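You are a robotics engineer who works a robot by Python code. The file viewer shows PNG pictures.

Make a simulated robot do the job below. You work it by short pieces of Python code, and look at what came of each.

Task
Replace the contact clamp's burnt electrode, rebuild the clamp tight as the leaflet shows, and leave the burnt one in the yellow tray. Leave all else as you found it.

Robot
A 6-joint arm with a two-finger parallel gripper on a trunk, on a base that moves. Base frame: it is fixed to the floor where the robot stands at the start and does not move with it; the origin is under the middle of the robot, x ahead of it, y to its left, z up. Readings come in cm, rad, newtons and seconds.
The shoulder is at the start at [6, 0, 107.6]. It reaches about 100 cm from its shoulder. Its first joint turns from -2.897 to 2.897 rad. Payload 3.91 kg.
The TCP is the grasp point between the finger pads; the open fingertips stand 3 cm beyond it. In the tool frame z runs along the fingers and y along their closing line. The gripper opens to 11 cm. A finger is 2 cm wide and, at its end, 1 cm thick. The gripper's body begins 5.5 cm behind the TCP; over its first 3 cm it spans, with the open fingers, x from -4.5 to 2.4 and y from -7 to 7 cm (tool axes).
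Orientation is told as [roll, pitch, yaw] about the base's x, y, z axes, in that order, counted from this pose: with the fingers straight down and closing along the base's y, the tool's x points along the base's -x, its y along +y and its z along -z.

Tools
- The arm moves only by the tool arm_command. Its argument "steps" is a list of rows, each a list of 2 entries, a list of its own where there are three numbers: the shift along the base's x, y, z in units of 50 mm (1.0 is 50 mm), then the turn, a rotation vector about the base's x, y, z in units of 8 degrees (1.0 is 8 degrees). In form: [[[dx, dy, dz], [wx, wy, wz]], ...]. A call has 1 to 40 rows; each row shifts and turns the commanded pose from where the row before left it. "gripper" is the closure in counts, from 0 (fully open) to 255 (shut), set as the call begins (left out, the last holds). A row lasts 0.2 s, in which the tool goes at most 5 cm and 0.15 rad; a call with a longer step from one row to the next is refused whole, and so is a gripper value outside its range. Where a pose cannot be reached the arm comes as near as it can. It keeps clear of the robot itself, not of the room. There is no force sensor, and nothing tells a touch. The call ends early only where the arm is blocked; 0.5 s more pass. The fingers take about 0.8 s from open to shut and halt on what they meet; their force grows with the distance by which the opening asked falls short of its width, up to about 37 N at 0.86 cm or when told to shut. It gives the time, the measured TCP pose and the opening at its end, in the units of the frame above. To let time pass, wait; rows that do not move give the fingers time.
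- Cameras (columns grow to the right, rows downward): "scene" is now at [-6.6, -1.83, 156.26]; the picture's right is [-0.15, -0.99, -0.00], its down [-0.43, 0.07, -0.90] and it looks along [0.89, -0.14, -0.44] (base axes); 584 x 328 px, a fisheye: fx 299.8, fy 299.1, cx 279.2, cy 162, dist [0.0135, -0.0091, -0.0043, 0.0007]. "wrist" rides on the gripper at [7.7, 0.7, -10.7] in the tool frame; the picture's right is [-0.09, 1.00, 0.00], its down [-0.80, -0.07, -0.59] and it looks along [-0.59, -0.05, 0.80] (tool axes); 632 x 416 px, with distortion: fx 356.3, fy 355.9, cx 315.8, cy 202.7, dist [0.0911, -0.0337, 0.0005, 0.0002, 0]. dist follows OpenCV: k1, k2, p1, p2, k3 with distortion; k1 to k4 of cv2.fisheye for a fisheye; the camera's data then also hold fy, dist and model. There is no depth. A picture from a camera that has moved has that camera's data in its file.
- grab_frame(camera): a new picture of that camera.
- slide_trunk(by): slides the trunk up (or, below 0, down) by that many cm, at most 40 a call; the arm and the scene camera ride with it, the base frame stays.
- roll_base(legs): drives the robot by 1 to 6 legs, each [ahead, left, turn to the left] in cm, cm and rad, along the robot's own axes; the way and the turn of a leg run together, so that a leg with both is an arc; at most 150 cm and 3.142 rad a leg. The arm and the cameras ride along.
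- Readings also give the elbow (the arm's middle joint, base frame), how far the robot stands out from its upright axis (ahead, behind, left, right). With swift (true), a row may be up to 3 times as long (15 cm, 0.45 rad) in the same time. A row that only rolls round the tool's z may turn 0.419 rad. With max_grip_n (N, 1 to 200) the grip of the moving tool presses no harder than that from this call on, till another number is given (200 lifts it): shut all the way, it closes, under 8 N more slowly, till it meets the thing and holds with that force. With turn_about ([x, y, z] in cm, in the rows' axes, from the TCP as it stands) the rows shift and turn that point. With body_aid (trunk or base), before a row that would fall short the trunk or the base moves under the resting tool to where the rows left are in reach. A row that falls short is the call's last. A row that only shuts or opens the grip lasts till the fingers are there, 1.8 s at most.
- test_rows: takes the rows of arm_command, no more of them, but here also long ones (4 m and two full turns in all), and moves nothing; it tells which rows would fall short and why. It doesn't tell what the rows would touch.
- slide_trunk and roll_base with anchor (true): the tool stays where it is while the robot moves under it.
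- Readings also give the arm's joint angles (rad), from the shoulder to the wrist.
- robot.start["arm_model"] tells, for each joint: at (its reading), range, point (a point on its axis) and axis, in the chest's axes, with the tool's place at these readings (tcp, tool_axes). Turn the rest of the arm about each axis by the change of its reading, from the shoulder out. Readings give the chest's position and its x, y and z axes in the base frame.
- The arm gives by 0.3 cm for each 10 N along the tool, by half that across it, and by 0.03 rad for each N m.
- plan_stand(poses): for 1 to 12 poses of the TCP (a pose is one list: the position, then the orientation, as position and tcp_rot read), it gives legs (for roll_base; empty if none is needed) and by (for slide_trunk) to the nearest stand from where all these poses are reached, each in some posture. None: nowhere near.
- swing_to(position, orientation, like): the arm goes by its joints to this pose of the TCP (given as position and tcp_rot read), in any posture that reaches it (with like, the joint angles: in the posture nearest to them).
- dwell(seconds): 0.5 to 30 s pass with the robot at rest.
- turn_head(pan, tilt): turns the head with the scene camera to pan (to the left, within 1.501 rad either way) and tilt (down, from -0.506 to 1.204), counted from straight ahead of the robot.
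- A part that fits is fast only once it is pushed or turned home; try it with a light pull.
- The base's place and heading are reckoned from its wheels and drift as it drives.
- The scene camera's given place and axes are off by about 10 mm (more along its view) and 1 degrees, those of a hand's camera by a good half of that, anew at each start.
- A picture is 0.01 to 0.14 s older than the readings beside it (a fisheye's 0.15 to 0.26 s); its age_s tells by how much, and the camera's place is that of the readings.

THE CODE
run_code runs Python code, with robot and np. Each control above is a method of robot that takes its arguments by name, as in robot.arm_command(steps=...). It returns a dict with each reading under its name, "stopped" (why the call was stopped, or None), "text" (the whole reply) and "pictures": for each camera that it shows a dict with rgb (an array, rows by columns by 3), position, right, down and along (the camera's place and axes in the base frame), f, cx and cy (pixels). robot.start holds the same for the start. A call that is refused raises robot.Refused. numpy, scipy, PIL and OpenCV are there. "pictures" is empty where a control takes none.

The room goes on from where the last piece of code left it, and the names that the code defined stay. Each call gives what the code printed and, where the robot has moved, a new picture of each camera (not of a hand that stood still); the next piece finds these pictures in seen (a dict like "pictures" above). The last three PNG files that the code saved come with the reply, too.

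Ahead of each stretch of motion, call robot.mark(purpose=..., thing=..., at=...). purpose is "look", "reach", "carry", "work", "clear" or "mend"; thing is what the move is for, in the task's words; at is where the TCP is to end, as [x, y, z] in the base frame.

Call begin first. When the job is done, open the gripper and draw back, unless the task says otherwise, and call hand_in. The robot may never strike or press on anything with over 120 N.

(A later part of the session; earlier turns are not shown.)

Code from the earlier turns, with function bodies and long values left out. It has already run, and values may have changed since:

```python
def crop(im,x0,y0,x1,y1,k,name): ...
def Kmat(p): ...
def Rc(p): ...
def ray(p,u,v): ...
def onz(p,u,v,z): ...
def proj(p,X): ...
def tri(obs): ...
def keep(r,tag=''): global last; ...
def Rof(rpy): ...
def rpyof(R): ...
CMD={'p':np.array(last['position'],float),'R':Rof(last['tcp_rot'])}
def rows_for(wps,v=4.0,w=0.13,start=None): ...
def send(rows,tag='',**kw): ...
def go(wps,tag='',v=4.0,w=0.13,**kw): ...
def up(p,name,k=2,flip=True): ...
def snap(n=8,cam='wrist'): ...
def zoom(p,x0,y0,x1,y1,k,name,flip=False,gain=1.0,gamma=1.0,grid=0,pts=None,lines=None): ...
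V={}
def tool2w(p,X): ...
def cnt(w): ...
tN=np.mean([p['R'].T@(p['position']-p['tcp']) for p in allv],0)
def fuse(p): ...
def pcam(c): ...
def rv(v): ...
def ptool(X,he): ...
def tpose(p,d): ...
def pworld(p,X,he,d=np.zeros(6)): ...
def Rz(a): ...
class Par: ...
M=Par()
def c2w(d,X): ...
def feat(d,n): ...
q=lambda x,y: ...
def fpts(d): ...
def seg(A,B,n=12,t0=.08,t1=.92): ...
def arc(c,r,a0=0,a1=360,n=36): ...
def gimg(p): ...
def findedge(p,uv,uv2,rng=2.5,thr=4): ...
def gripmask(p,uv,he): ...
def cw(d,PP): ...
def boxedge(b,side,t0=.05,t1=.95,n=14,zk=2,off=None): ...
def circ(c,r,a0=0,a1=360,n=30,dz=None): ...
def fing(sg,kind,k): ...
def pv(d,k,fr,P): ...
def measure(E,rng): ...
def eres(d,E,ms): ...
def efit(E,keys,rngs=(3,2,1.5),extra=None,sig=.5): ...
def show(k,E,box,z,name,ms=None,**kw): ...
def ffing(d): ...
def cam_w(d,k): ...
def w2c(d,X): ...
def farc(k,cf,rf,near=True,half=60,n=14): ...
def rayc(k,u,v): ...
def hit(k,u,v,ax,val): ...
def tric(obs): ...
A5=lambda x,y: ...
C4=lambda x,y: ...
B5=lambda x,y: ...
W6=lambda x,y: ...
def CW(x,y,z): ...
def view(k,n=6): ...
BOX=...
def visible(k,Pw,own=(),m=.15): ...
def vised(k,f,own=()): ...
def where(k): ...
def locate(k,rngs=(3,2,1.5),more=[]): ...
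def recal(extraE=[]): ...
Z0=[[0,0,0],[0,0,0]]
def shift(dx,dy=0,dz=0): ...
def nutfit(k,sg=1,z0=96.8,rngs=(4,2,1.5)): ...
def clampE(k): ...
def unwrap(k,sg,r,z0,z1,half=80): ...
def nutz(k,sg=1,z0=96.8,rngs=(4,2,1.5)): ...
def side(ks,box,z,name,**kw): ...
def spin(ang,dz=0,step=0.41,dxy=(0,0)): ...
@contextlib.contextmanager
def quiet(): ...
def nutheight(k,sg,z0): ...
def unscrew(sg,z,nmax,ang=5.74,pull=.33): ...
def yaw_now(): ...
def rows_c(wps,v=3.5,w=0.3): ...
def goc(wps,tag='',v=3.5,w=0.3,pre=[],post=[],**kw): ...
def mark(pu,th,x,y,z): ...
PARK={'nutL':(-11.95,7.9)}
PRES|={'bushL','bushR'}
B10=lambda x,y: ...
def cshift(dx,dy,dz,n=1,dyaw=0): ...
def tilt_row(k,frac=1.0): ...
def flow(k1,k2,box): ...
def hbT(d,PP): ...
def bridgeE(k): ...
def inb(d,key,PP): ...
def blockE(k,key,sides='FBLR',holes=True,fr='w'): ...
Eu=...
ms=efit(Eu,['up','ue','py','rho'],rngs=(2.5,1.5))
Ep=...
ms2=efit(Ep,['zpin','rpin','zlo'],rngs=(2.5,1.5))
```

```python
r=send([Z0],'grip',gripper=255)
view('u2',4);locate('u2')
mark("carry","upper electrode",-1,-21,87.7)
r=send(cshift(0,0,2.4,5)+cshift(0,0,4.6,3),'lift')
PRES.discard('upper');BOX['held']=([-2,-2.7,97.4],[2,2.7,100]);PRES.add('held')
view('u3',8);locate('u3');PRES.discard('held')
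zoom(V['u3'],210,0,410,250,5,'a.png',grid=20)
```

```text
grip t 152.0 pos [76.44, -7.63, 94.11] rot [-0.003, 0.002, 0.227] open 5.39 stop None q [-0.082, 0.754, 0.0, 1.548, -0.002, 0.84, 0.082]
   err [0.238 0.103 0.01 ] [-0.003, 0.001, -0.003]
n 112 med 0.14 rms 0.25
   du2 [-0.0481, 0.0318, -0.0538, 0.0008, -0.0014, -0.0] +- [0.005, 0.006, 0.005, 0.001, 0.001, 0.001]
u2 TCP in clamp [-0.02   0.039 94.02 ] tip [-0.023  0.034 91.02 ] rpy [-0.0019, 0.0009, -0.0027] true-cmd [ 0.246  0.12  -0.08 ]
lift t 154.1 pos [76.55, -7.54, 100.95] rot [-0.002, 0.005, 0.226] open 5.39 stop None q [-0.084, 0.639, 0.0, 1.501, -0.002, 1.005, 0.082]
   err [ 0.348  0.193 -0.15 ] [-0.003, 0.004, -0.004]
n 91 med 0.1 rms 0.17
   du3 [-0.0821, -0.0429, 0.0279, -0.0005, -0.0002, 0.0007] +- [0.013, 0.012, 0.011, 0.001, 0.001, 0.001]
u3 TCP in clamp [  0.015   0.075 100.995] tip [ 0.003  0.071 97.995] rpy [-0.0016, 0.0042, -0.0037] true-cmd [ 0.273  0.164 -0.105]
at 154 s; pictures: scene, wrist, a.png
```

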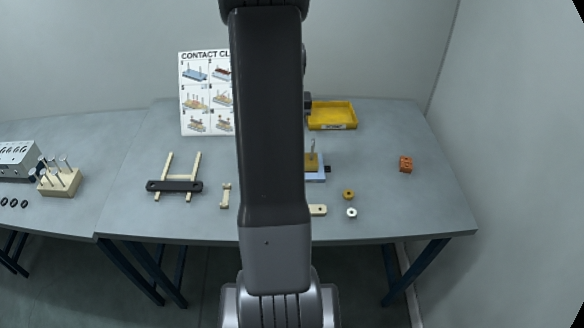

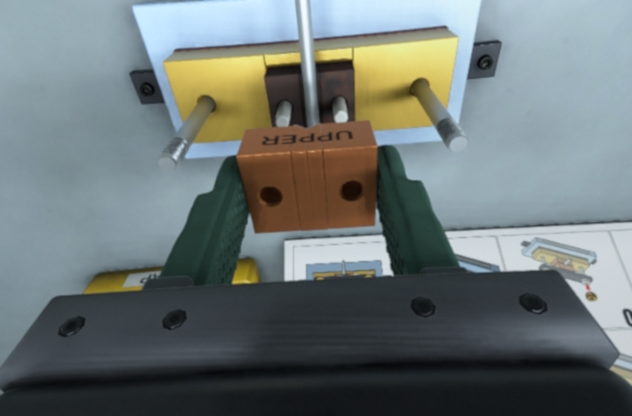

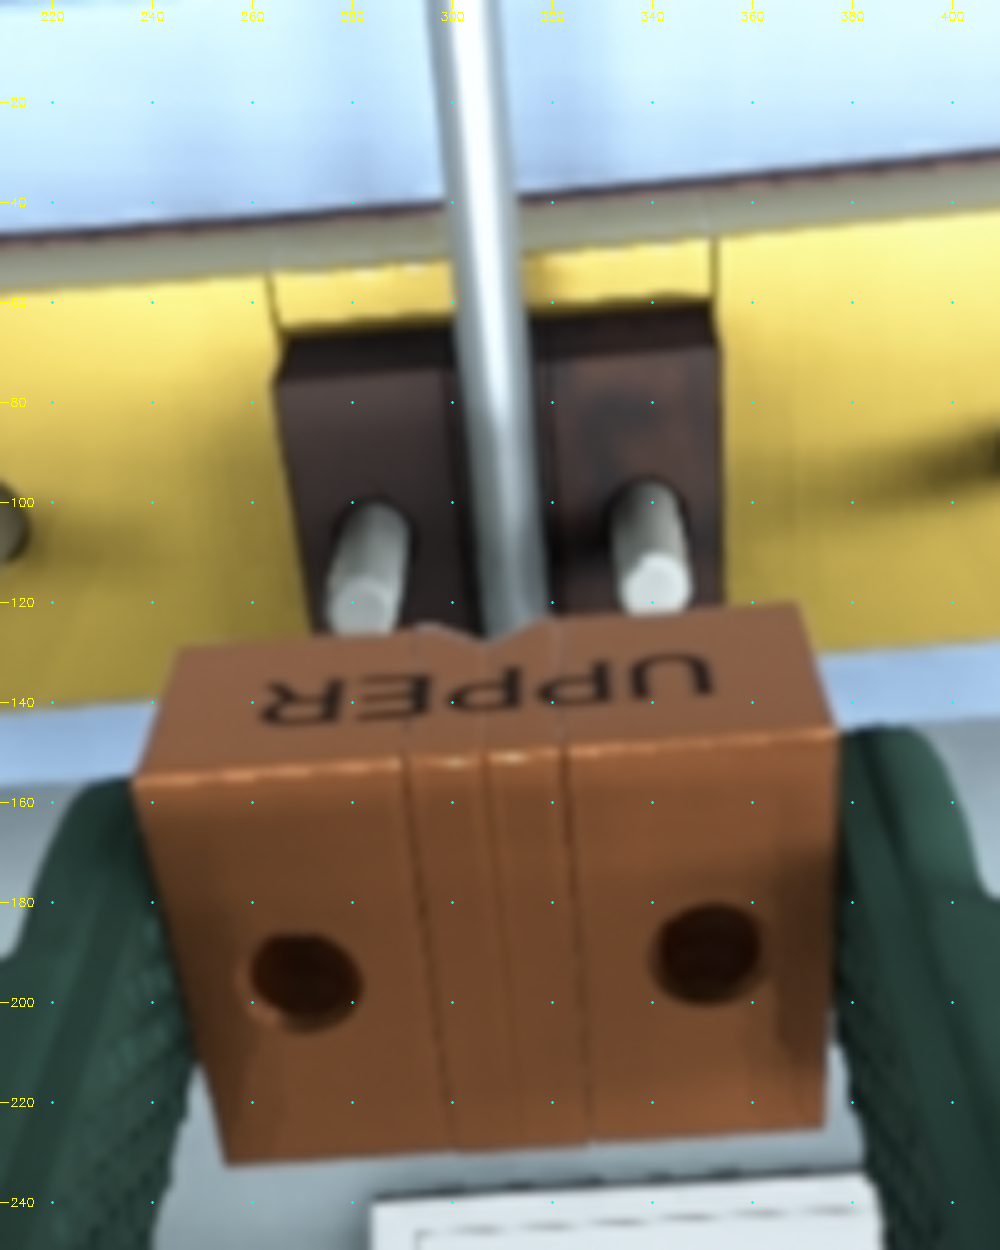

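```python
M.add('he_',[0,0,1.1,0,0],[.5,.5,.5,.02,.02]);M.add('hu',2.42,.2)
def heldT(d,PP):
    h=d['he_'];R=Rz(h[3])@rv([0,h[4],0]);return tuple(P@R.T+h[:3] for P in PP)
def heldblockE(k,hk='hu',groove=False):
    S=lambda A,B,n=10:(k,'t',lambda d:heldT(d,seg(A,B,n,0,1)))
    E=[S([-2,-2.4,0],[-2,-.9,0]),S([-2,2.4,0],[-2,.9,0]),S([2,-2.4,0],[2,-.9,0]),S([2,2.4,0],[2,.9,0]),S([-1.8,2.7,0],[-1.2,2.7,0],4),S([-1.8,-2.7,0],[-1.2,-2.7,0],4),S([1.8,2.7,0],[-1,2.7,0],8),S([1.8,-2.7,0],[-1,-2.7,0],8)]
    E+=[(k,'t',lambda d,sg=sg:heldT(d,seg([2,sg*2.5,d[hk]],[2,sg*.9,d[hk]],10,0,1))) for sg in(1,-1)]
    E+=[(k,'t',lambda d,sg=sg:heldT(d,seg([2,sg*2.7,.2],[2,sg*2.7,d[hk]-.2],6,0,1))) for sg in(1,-1)]
    return E
ms=efit(heldblockE('u3'),['he_','hu'],rngs=(3,2,1.5));show('u3',heldblockE('u3'),(220,105,400,245),6,'a.png',ms)
r=goc([(-1,-14,101.3,0),(-1,-20.5,97,0),(-1,-21,89.5,0,3),(-1,-21,87.75,0,0.5)],'upper down',w=.148)
view('v');print(V['v']['pf']-CMD['p'])
```

```text
n 85 med 0.16 rms 0.28
   he_ [-0.1382, -0.0033, 1.2496, -0.0036, 0.0311] +- [0.011, 0.004, 0.017, 0.002, 0.003]
   hu 2.3699 +- 0.02
upper down t 158.3 pos [80.44, -28.31, 87.7] rot [-0.001, 0.005, 0.226] open 5.39 stop None q [0.325, 0.935, 0.0, 1.419, -0.003, 0.789, -0.325]
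   err [ 0.355  0.112 -0.05 ] [-0.002, 0.005, -0.004]
   in clamp frame [ -0.847 -21.023  87.7  ]
[ 0.336  0.228 -0.094]
at 158 s; pictures: scene, wrist, a.png
```

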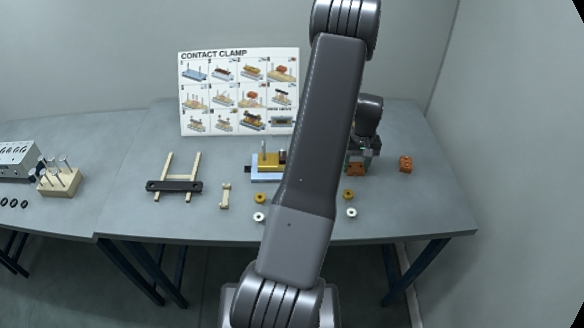

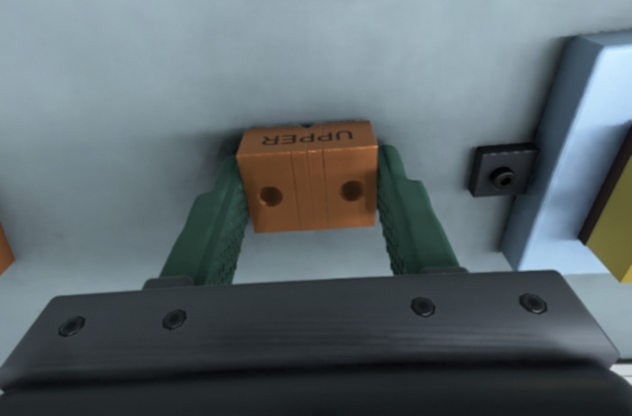

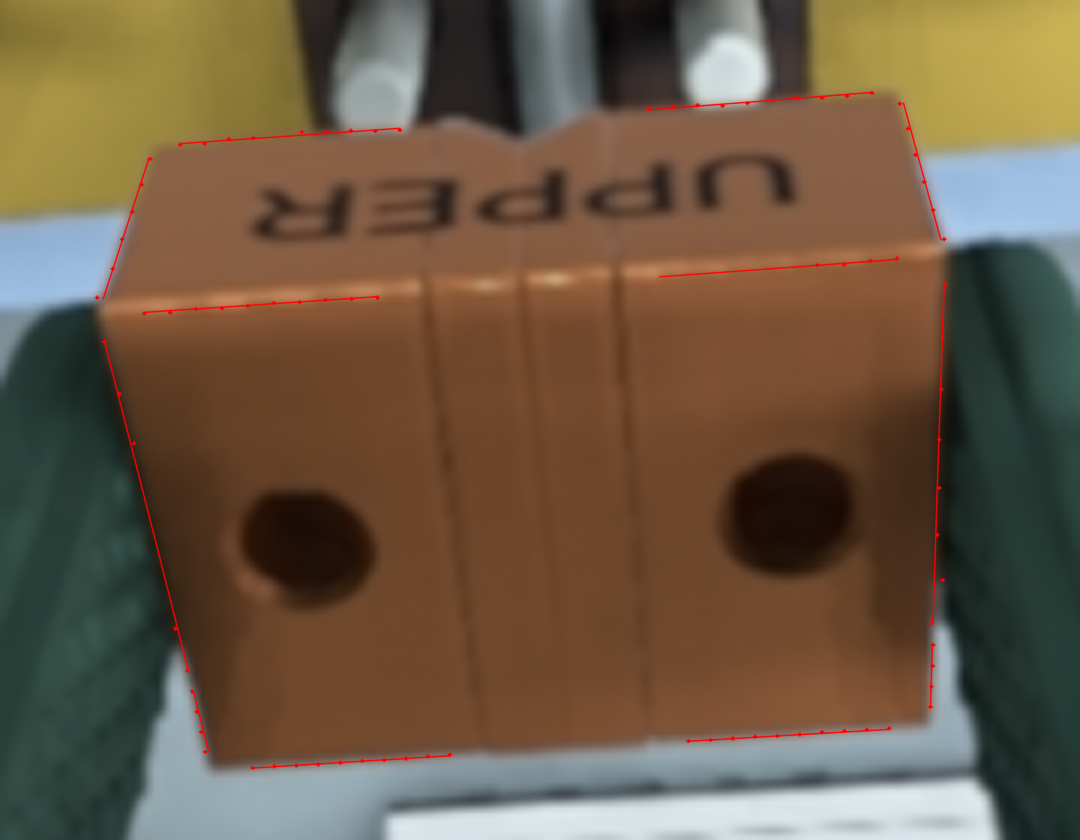

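```python
PARK['upper']=tuple(w2c(M.v,V['v']['pf'])[0])
up(V['i3'],'a.png',flip=False);zoom(V['c'],125,115,185,222,9,'b.png',grid=10);zoom(V['w'],555,20,632,115,9,'c.png',grid=10)
```

```text
at 158 s; pictures: a.png, b.png, c.png
```

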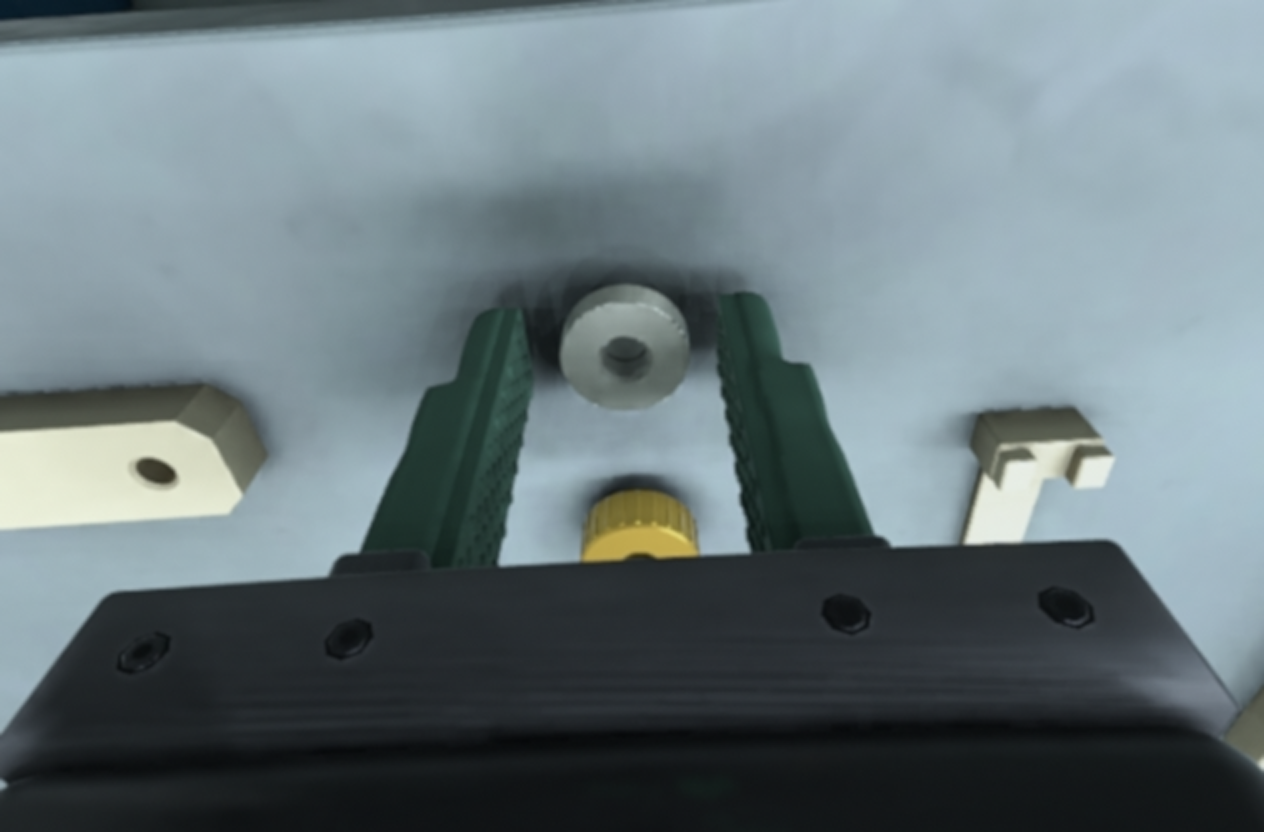

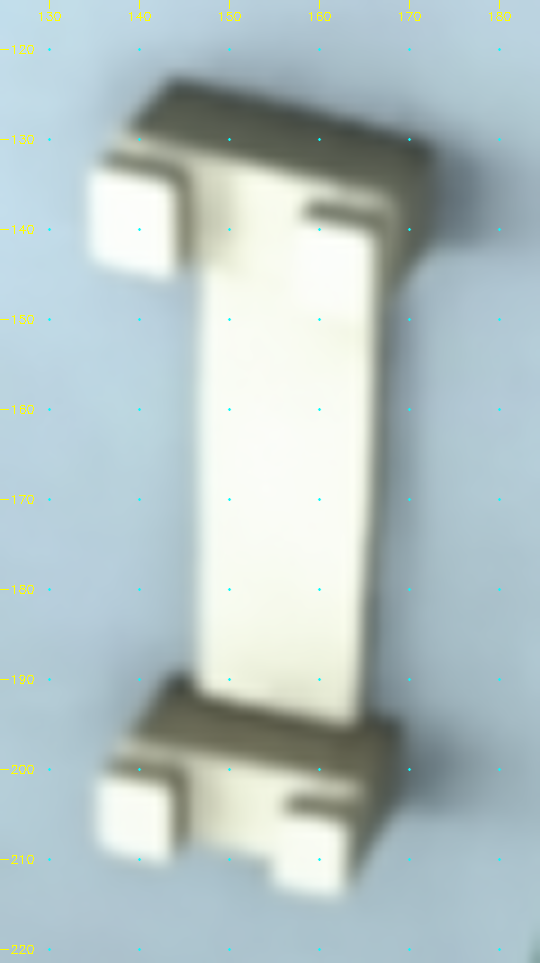

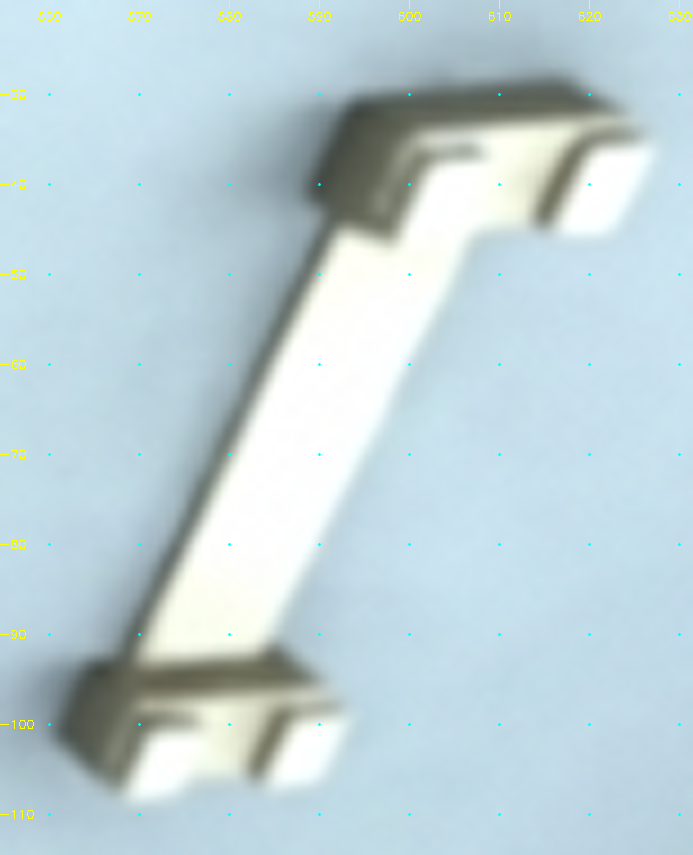

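```python
# front block: outer post (y larger) front-inner/back-outer corners etc.
print('front Lpost back-outer',tric([('d',110.5,205.8),('c',135.2,200.5),('w',623,45.5),('i3',550.5,243)]))
print('front Lpost front-inner',tric([('d',119.3,217),('c',143.5,210.7),('w',620.3,35.8),('i3',541,228.3)]))
print('front Rpost front-inner',tric([('d',132.8,219.8),('c',154.8,212.5),('i3',517.5,229.3)]))
print('back Lpost back-outer',tric([('d',111.7,131),('c',134.3,133.5),('w',590,106.5)]))
print('back Lpost front-inner',tric([('d',122.3,145.3),('c',144,145.7),('w',586.3,99.3)]))
print('back block top',tric([('d',115,126.8),('c',137.3,129.5)]),hit('d',124,119,2,84.25),hit('d',157.3,129.5,2,84.25),hit('d',122,192.5,2,84.25))
for uv in[(115,126.8),(151,136),(113,202),(145,209)]:print(hit('d',*uv,2,85.45))
mark("clear","upper electrode",-1,-21,93)
r=send([Z0],'release',gripper=cnt(6.6))
view('v2',4)
mark("reach","rod",-3.2,0,92.6)
OFF=np.array([0.25,0.12,0.0])
r=goc([(-1,-21,92.5,0,2.4),(-3,-15,101,0)],'up',w=.148)
r=goc([(-4,-3,101.3,0),(-4,0,98.5,0,1.5)],'to rod',w=.148,gripper=cnt(2.4))
view('x',8);E_,ms=locate('x');zoom(V['x'],200,20,420,260,5,'a.png',grid=20)
```

```text
front Lpost back-outer (array([-13.902,  19.197,  85.795]), [[0.1, 0.2], [-0.1, -0.1], [-0.1, 0.3], [0.0, -0.5]])
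front Lpost front-inner (array([-14.904,  18.492,  85.786]), [[0.6, 0.4], [-0.1, -0.3], [0.4, 0.5], [-0.2, -1.0]])
front Rpost front-inner (array([-14.853,  17.498,  85.787]), [[0.2, 0.2], [-0.0, -0.2], [0.3, 0.0]])
back Lpost back-outer (array([-7.005, 19.181, 85.784]), [[0.2, 0.1], [0.1, -0.2], [0.2, -0.0]])
back Lpost front-inner (array([-7.951, 18.474, 85.708]), [[0.9, 0.1], [0.3, -0.3], [0.9, -0.1]])
back block top (array([-6.496, 18.914, 85.945]), [[0.1, 0.1], [-0.1, -0.1]]) [-6.706 19.022 84.25 ] [-6.747 16.757 84.25 ] [-13.577  18.995  84.25 ]
[-6.803 19.122 85.45 ]
[-6.693 16.784 85.45 ]
[-13.738  19.168  85.45 ]
[-13.66  16.77  85.45]
release t 159.1 pos [80.45, -28.31, 87.69] rot [-0.001, 0.005, 0.226] open 6.58 stop None q [0.325, 0.937, 0.0, 1.417, -0.002, 0.791, -0.325]
   err [ 0.365  0.112 -0.06 ] [-0.002, 0.005, -0.004]
up t 160.8 pos [76.9, -22.79, 100.7] rot [-0.002, 0.005, 0.226] open 6.58 stop None q [0.223, 0.642, 0.0, 1.501, -0.002, 1.002, -0.223]
   err [ 0.178  0.266 -0.3  ] [-0.003, 0.004, -0.004]
   in clamp frame [ -3.037 -14.842 100.7  ]
to rod t 163.2 pos [72.36, -8.56, 98.42] rot [0.001, -0.002, 0.227] open 2.36 stop None q [-0.089, 0.607, 0.0, 1.656, -0.002, 0.876, 0.087]
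   err [ 0.028  0.117 -0.08 ] [0.001, -0.002, -0.003]
   in clamp frame [-4.217  0.048 98.42 ]
n 118 med 0.22 rms 0.36
   dx [0.0089, 0.0063, 0.0336, -0.0004, 0.0019, 0.0001] +- [0.015, 0.013, 0.01, 0.001, 0.001, 0.001]
x TCP in clamp [-4.2    0.014 98.407] tip [-4.198  0.017 95.407] rpy [0.0008, -0.0006, -0.0036] true-cmd [ 0.052  0.088 -0.093]
at 163 s; pictures: scene, wrist, a.png
```

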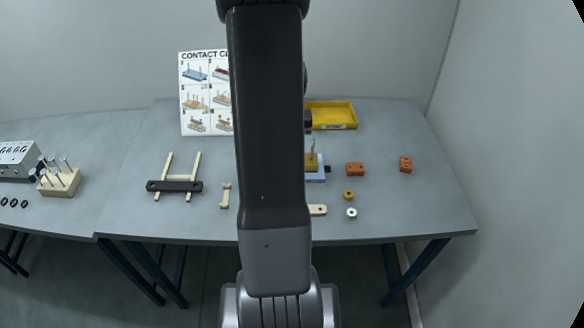

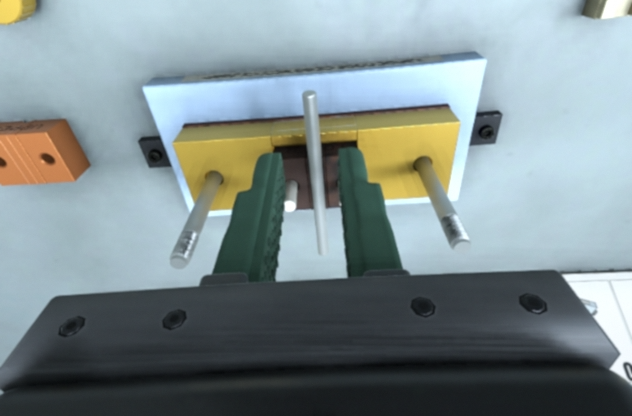

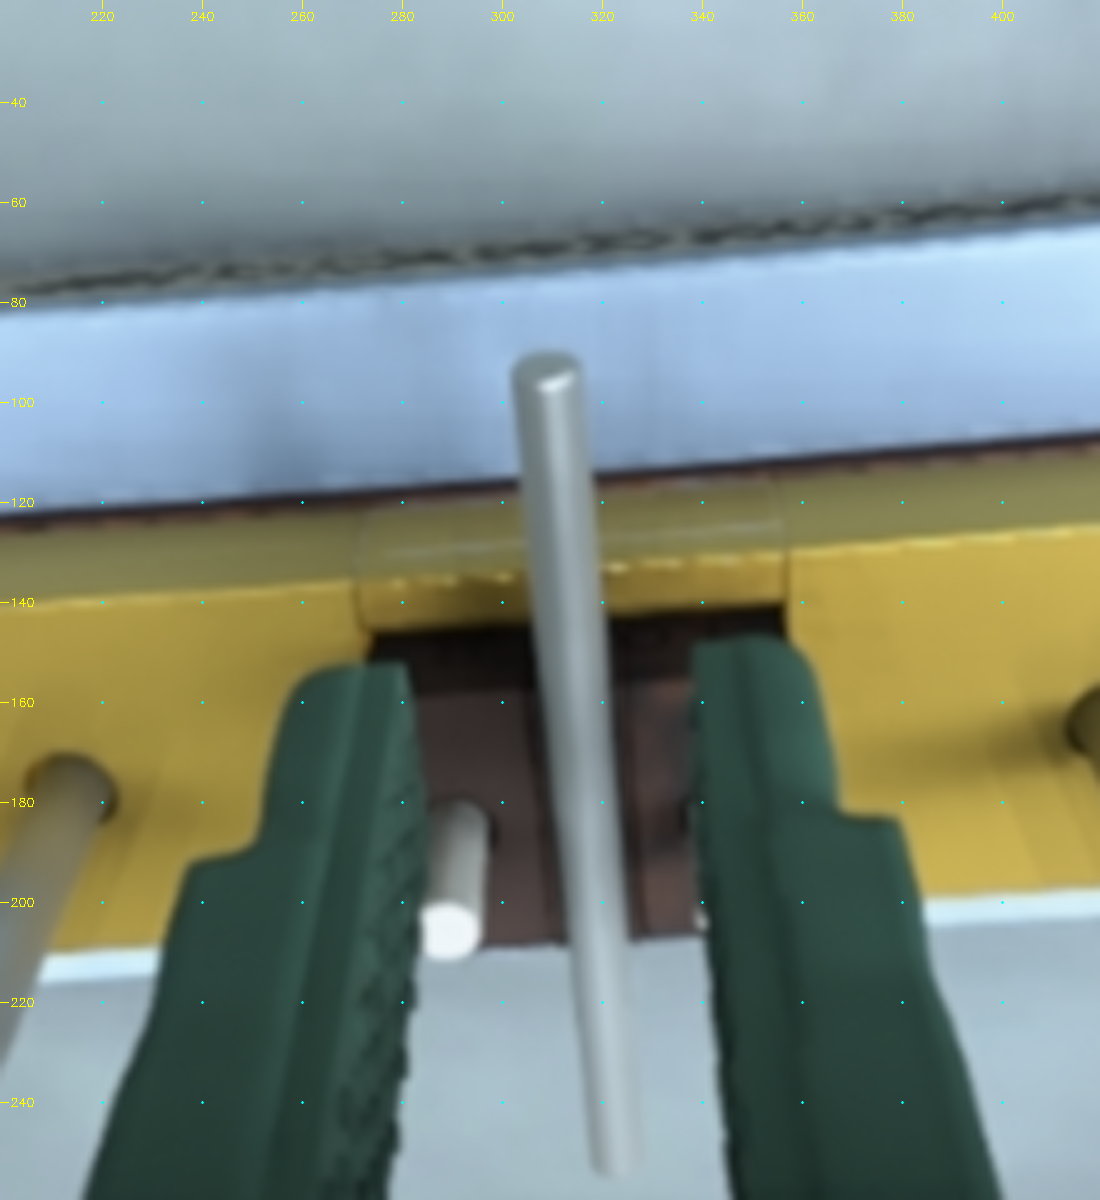

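```python
def cylsil(k,Af,Bf,rf,n=10,t0=.05,t1=.95,fr='w'):
    out=[]
    for sg in(1,-1):
        def f(d,sg=sg):
            A=np.array(Af(d),float);B=np.array(Bf(d),float);r=float(rf(d));u=(B-A)/np.linalg.norm(B-A)
            o=(tN+d['he'][:3]) if fr=='t' else w2c(d,cam_w(d,k))[0]
            w=(o-A)-((o-A)@u)*u;D=np.linalg.norm(w);w/=D;s=np.cross(u,w)*sg
            off=r*(w*r/D+s*np.sqrt(1-(r/D)**2));PP=seg(A+off,B+off,n,t0,t1)
            return PP if fr=='t' else cw(d,PP)
        out.append((k,fr,f))
    return out
M.add('rod',[0,90.4,0]);M.add('rr',.4)
rodpt=lambda x:(lambda d:[x,d['rod'][0]+d['rod'][2]*x,d['rod'][1]])
Er=[]
for k in('x','t','u','p','q','b'): Er+=cylsil(k,rodpt(-5.7),rodpt(-3.5),lambda d:d['rr'],6)
for k in('x','t','p','q','b'): Er+=cylsil(k,rodpt(4),rodpt(5.7),lambda d:d['rr'],6)
efit(Er,['rod','rr'],rngs=(2,1.5))
print(hit('x',309,93.5,2,90.45),hit('x',322.5,255.3,2,90.85),hit('p',417,107,2,90.45),hit('p',214,121,2,90.45))
M.add('lo',[0,0,90.2,0],[.1,.1,1,.01]);M.v['ue']=np.array([2,2.69])
El=blockE('x','lo','FB',False)+blockE('u3','lo','FLR',False)
ms=efit(El,['lo'],rngs=(2.5,1.5))
for sg,nm in((1,'pL'),(-1,'pR')):
    M.add(nm,[0,sg*1.7,92.55],[.1,.1,.3])
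Ep=[('x','h',farc('x',lambda d:d['pR'],lambda d:d['rpin'],False,60,8)),('x','h',farc('x',lambda d:d['pR'],lambda d:d['rpin'],True,80,8))]
Ep+=[('u3','h',farc('u3',lambda d,nm=nm:d[nm],lambda d:d['rpin'],True,80,8)) for nm in('pL','pR')]
M.add('rp',.4)
for nm in('pL','pR'): Ep+=cylsil('u3',lambda d,nm=nm:[d[nm][0],d[nm][1],90.7],lambda d,nm=nm:[d[nm][0],d[nm][1],92.2],lambda d:d['rp'],6)
ms2=efit(Ep,['pL','pR','rp','rpin'],rngs=(2.5,1.5))
show('u3',El+Ep,(255,55,365,135),10,'a.png',ms+ms2,gamma=.7);show('x',El+Ep,(255,130,365,220),10,'b.png',ms+ms2,gamma=.7)
```

```text
n 79 med 0.1 rms 0.35
   rod [-0.0182, 90.3627, -0.0021] +- [0.004, 0.016, 0.001]
   rr 0.3948 +- 0.004
[-5.903  0.032 90.45 ] [ 5.838 -0.042 90.85 ] [-6.056 -0.029 90.45 ] [ 6.005 -0.092 90.45 ]
n 56 med 0.08 rms 0.26
   lo [0.0342, 0.0213, 90.2204, -0.0011] +- [0.014, 0.006, 0.03, 0.004]
n 53 med 0.23 rms 0.4
   pL [-0.0145, 1.7294, 92.452] +- [0.074, 0.011, 0.185]
   pR [-0.0268, -1.6617, 92.4729] +- [0.047, 0.016, 0.071]
   rp 0.4141 +- 0.007
   rpin 0.3949 +- 0.01
at 163 s; pictures: a.png, b.png
```

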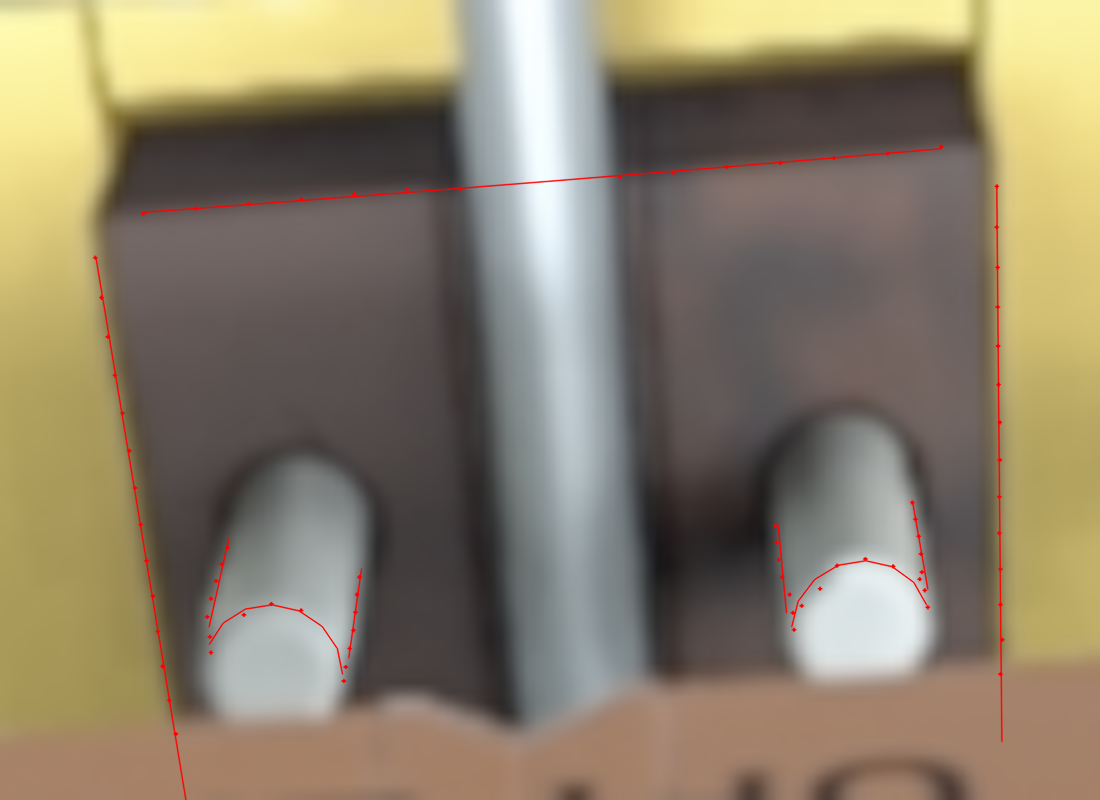

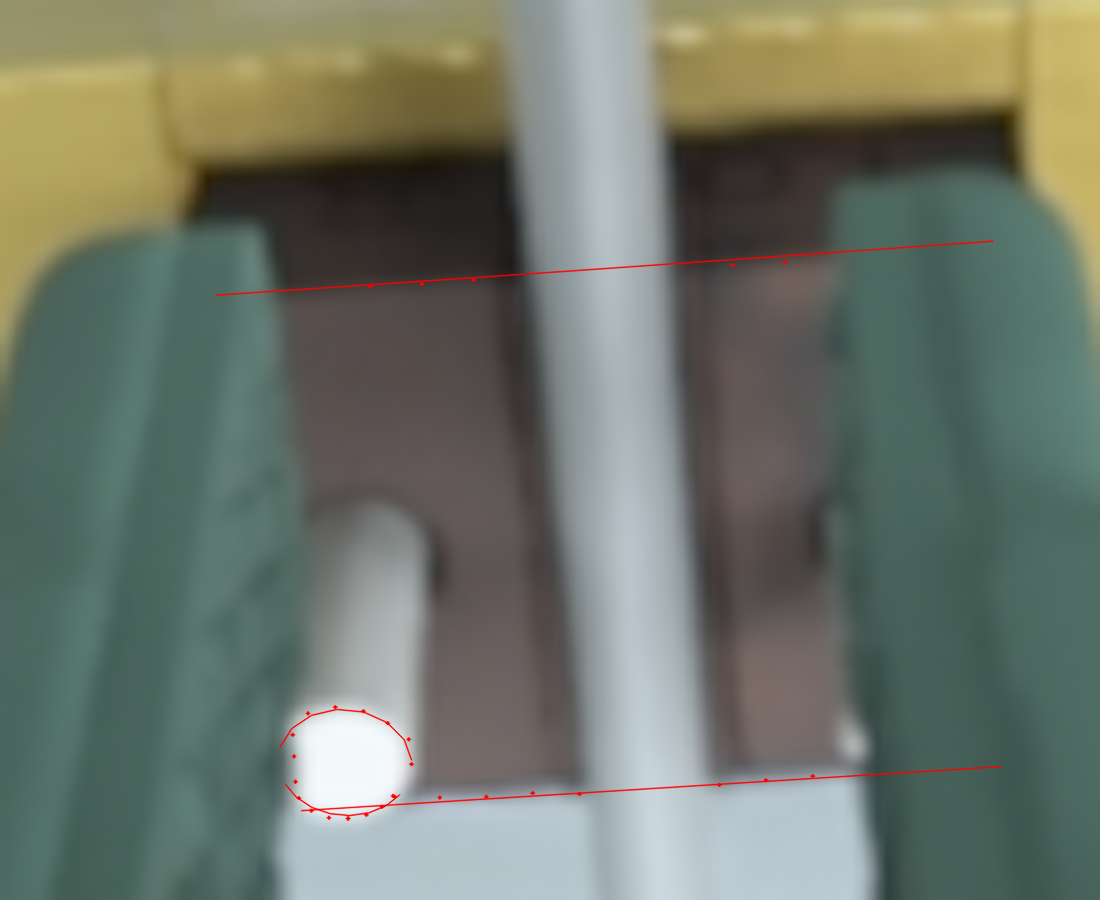

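```python
BOX['lower']=([-2,-2.7,88],[2,2.7,90.23]);BOX['pinL']=([-.4,1.3,90],[.4,2.1,92.5]);BOX['pinR']=([-.4,-2.1,90],[.4,-1.3,92.5]);PRES|={'pinL','pinR'}
r=send(cshift(.72,-.03,-2.5,2)+cshift(0,0,-3.25,4),'rod in')
view('y',4);locate('y')
```

```text
rod in t 164.7 pos [73.23, -8.35, 92.52] rot [0.001, -0.002, 0.227] open 2.36 stop None q [-0.089, 0.73, 0.0, 1.665, -0.002, 0.744, 0.087]
   err [ 0.19   0.193 -0.23 ] [0.001, -0.002, -0.003]
n 83 med 0.32 rms 0.33
   dy [-0.0616, -0.0058, 0.0323, -0.0018, 0.0018, 0.0] +- [0.011, 0.017, 0.01, 0.001, 0.002, 0.001]
y TCP in clamp [-3.408  0.046 92.591] tip [-3.41   0.044 89.591] rpy [-0.0006, 0.0006, -0.0036] true-cmd [ 0.108  0.165 -0.159]
at 165 s; pictures: scene, wrist
```

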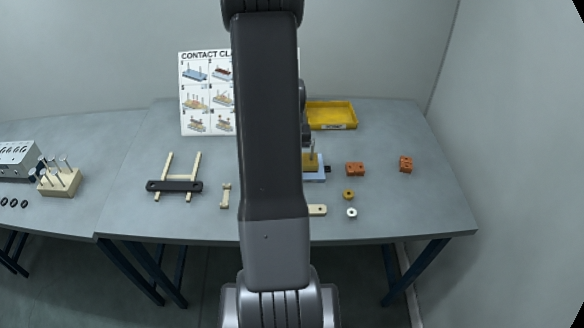

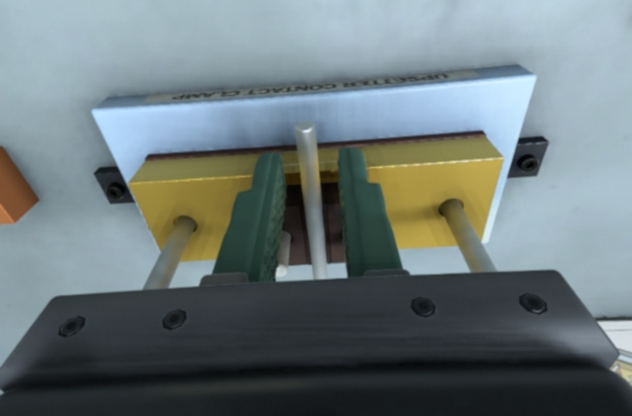

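```python
r=send([Z0],'grip',gripper=255)
view('y2',4);locate('y2')
mark("carry","rod",-12.45,18,88.05)
r=send(cshift(0,0,2.8,4)+cshift(0,0,4.8,2),'lift')
PRES.discard('rod')
assert .55<r['opening']<.9
view('y3',4)
OFF=np.array([0.1,0.25,0.0])
r=goc([(-9,13,100.2,0),(-12.45,18,95,0),(-12.45,18,90.2,0,2)],'over cradle',w=.148)
view('z',8);zoom(V['z'],240,60,400,290,5,'a.png',grid=20)
```

```text
grip t 165.7 pos [73.21, -8.36, 92.48] rot [0.001, 0.0, 0.225] open 0.67 stop None q [-0.089, 0.731, 0.0, 1.665, -0.002, 0.744, 0.087]
   err [ 0.17   0.183 -0.27 ] [0.001, 0.0, -0.005]
n 90 med 0.29 rms 0.35
   dy2 [-0.0469, 0.0016, 0.0415, -0.0018, 0.002, 0.0009] +- [0.01, 0.017, 0.01, 0.001, 0.002, 0.001]
y2 TCP in clamp [-3.42   0.045 92.56 ] tip [-3.427  0.043 89.56 ] rpy [-0.0006, 0.0021, -0.0038] true-cmd [ 0.096  0.161 -0.19 ]
lift t 167.4 pos [73.36, -8.2, 100.33] rot [0.001, 0.0, 0.227] open 0.67 stop None q [-0.091, 0.592, 0.0, 1.607, -0.002, 0.941, 0.089]
   err [ 0.32   0.343 -0.02 ] [0.001, 0.0, -0.003]
over cradle t 169.9 pos [60.31, 7.1, 89.88] rot [-0.001, 0.0, 0.227] open 0.67 stop None q [-0.555, 0.71, 0.0, 1.859, -0.002, 0.572, 0.555]
   err [ 0.154  0.304 -0.32 ] [-0.001, -0.0, -0.003]
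   in clamp frame [-12.385  18.04   89.88 ]
at 170 s; pictures: scene, wrist, a.png
```

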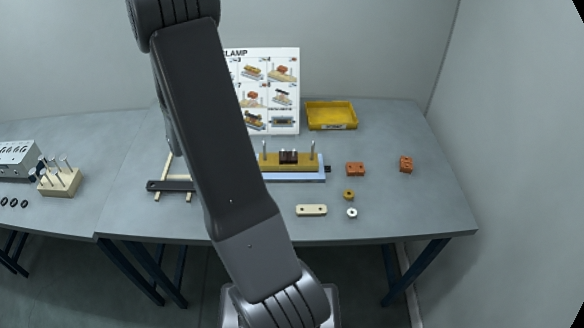

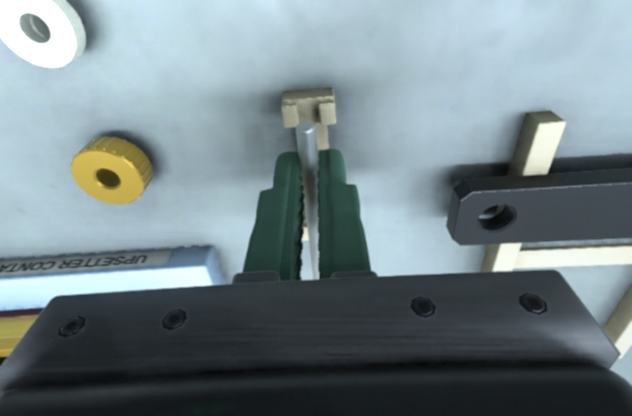

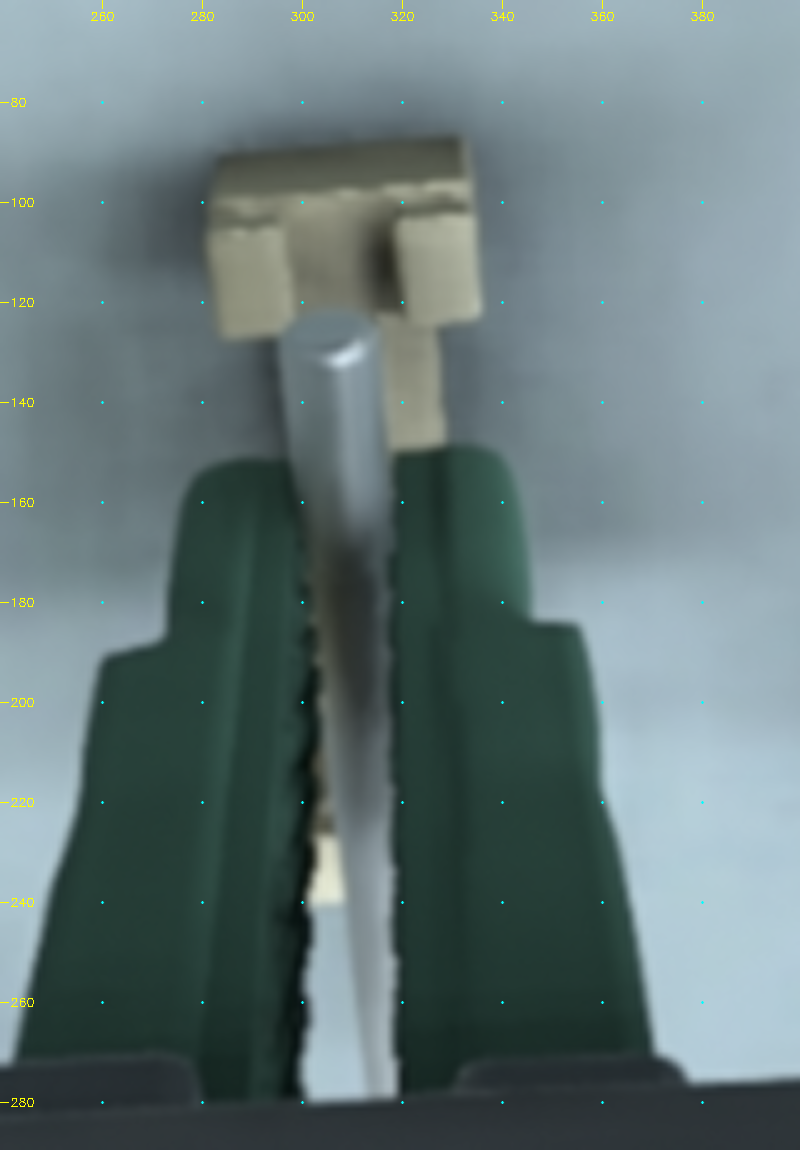

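```python
where('z')
for uv in[(295.5,105),(298.5,126.5),(318.7,103),(321,125),(281,106),(333.5,102.3),(282,99.5),(333,96)]:print(uv,hit('z',*uv,2,85.8))
print(hit('z',282,99.5,0,-15.1),hit('z',333,96,0,-15.1),hit('z',283,90.5,0,-15.1))
M.add('hr',[0,2.2,0,0],[.05,.3,.01,.05])
hrp=lambda x:(lambda d:[x,d['hr'][0]+d['hr'][2]*x,d['hr'][1]+d['hr'][3]*x])
side(['y2','y3','z'],(280,100,340,290),5,'a.png',gamma=.8)
print(flow('y2','y3',(298,118,318,140)),flow('y2','z',(298,118,318,140)))
```

```text
z TCP in clamp [-12.368  18.007  89.932] tip [-12.366  18.001  86.932] rpy [-0.0018, -0.0008, -0.0031] true-cmd [ 0.178  0.275 -0.268]
(295.5, 105) [-14.972  17.554  85.8  ]
(298.5, 126.5) [-13.971  17.576  85.8  ]
(318.7, 103) [-14.983  18.565  85.8  ]
(321, 125) [-13.964  18.595  85.8  ]
(281, 106) [-14.975  16.92   85.8  ]
(333.5, 102.3) [-14.963  19.205  85.8  ]
(282, 99.5) [-15.256  17.003  85.8  ]
(333, 96) [-15.239  19.197  85.8  ]
[-15.1    16.95   85.374] [-15.1    19.204  85.422] [-15.1    16.911  84.228]
Traceback (most recent call last):
  File "code56", line 8, in <module>
    print(flow('y2','y3',(298,118,318,140)),flow('y2','z',(298,118,318,140)))
          ~~~~^^^^^^^^^^^^^^^^^^^^^^^^^^^^^
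  File "code37", line 6, in flow
    w=np.eye(2,3,dtype=np.float32);cc,w=cv2.findTransformECC(a,b,w,cv2.MOTION_TRANSLATION,(3,100,1e-6),None,1);return np.round(w[:,2],2),round(cc,3)
                                        ~~~~~~~~~~~~~~~~~~~~^^^^^^^^^^^^^^^^^^^^^^^^^^^^^^^^^^^^^^^^^^^^^^^^^^
cv2.error: OpenCV(4.12.0) /io/opencv/modules/video/src/ecc.cpp:574: error: (-7:Iterations do not converge) NaN encountered. in function 'findTransformECC'
at 170 s; pictures: a.png
```

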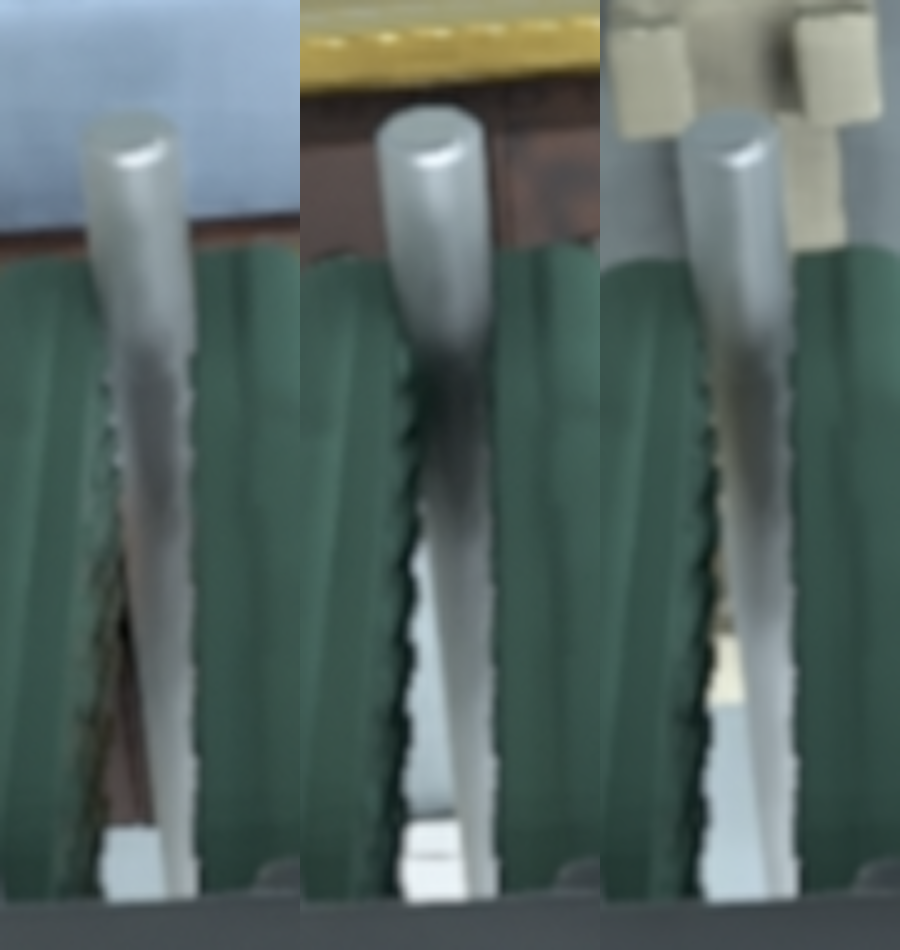

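```python
r=send(cshift(0,.06,-.7)+cshift(0,0,-1.4,3),'rod down')
view('z2',6);where('z2')
for uv in[(0,0)]:pass
zoom(V['z2'],240,90,400,290,5,'a.png',grid=20)
```

```text
rod down t 171.4 pos [60.49, 7.06, 87.99] rot [-0.001, 0.0, 0.227] open 0.67 stop None q [-0.552, 0.761, 0.0, 1.857, -0.002, 0.522, 0.55]
   err [ 0.348  0.206 -0.11 ] [-0.001, -0.0, -0.003]
z2 TCP in clamp [-12.254  17.935  87.91 ] tip [-12.253  17.93   84.91 ] rpy [-0.0016, -0.0003, -0.0029] true-cmd [ 0.319  0.173 -0.19 ]
at 171 s; pictures: scene, wrist, a.png
```

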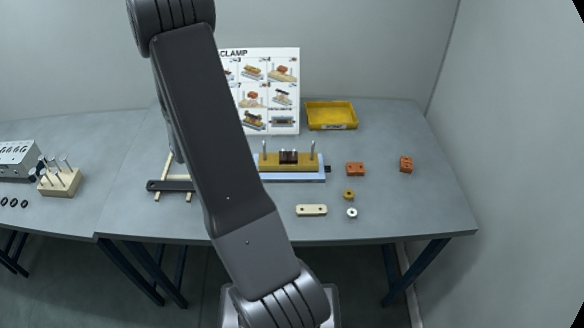

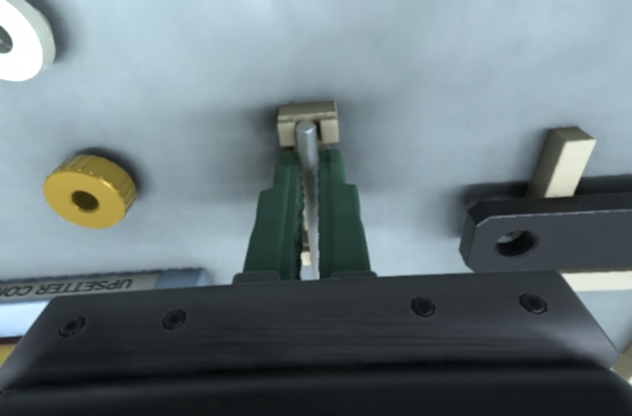

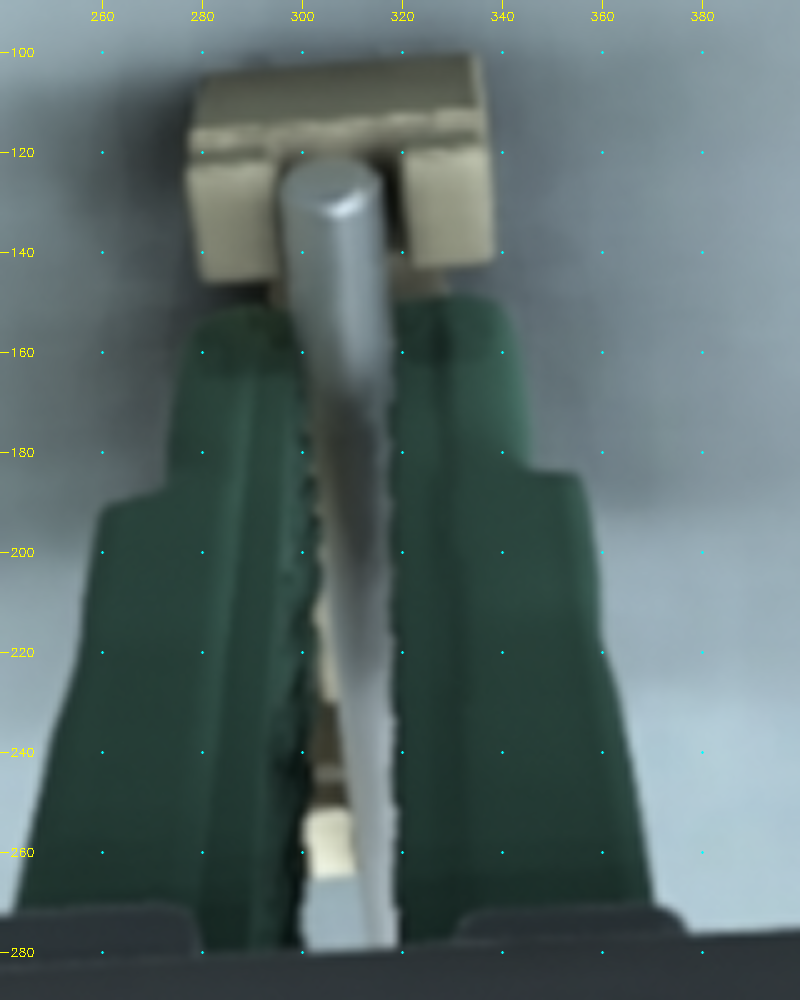

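```python
PARK['rod']=tuple(w2c(M.v,V['z2']['pf'])[0])
mark("clear","rod",-12.3,18,92)
r=send([Z0],'release',gripper=cnt(2.0))
view('z3',4)
mark("reach","left pin",0,1.7,94)
OFF=np.array([0.22,0.1,0.0])
r=goc([(-12.3,18,92,0,2.0),(-8,6,99,0),(-2,1.7,99,0),(0,1.7,97.2,0,1.5)],'to pinL',w=.148)
view('A',8);E_,ms=locate('A');zoom(V['A'],200,40,400,230,5,'a.png',grid=20,gamma=.7);side(['z2','z3'],(260,90,380,290),4,'b.png')
```

```text
release t 172.2 pos [60.32, 6.95, 87.89] rot [-0.001, 0.002, 0.226] open 1.99 stop None q [-0.55, 0.761, 0.0, 1.859, -0.002, 0.522, 0.548]
   err [ 0.178  0.096 -0.21 ] [-0.001, 0.002, -0.004]
to pinL t 175.8 pos [76.09, -5.69, 96.9] rot [-0.001, 0.002, 0.226] open 1.99 stop None q [-0.122, 0.705, 0.0, 1.536, -0.002, 0.902, 0.119]
   err [ 0.22   0.401 -0.3  ] [-0.001, 0.002, -0.004]
   in clamp frame [ 0.068  1.993 96.9  ]
n 127 med 0.14 rms 0.26
   dA [-0.0505, -0.058, 0.0294, 0.0006, -0.0015, 0.0016] +- [0.007, 0.008, 0.007, 0.001, 0.001, 0.001]
A TCP in clamp [ 0.014  1.969 96.785] tip [ 0.012  1.967 93.785] rpy [-0.0006, 0.0004, -0.0015] true-cmd [ 0.172  0.365 -0.415]
at 176 s; pictures: scene, wrist, a.png, b.png
```

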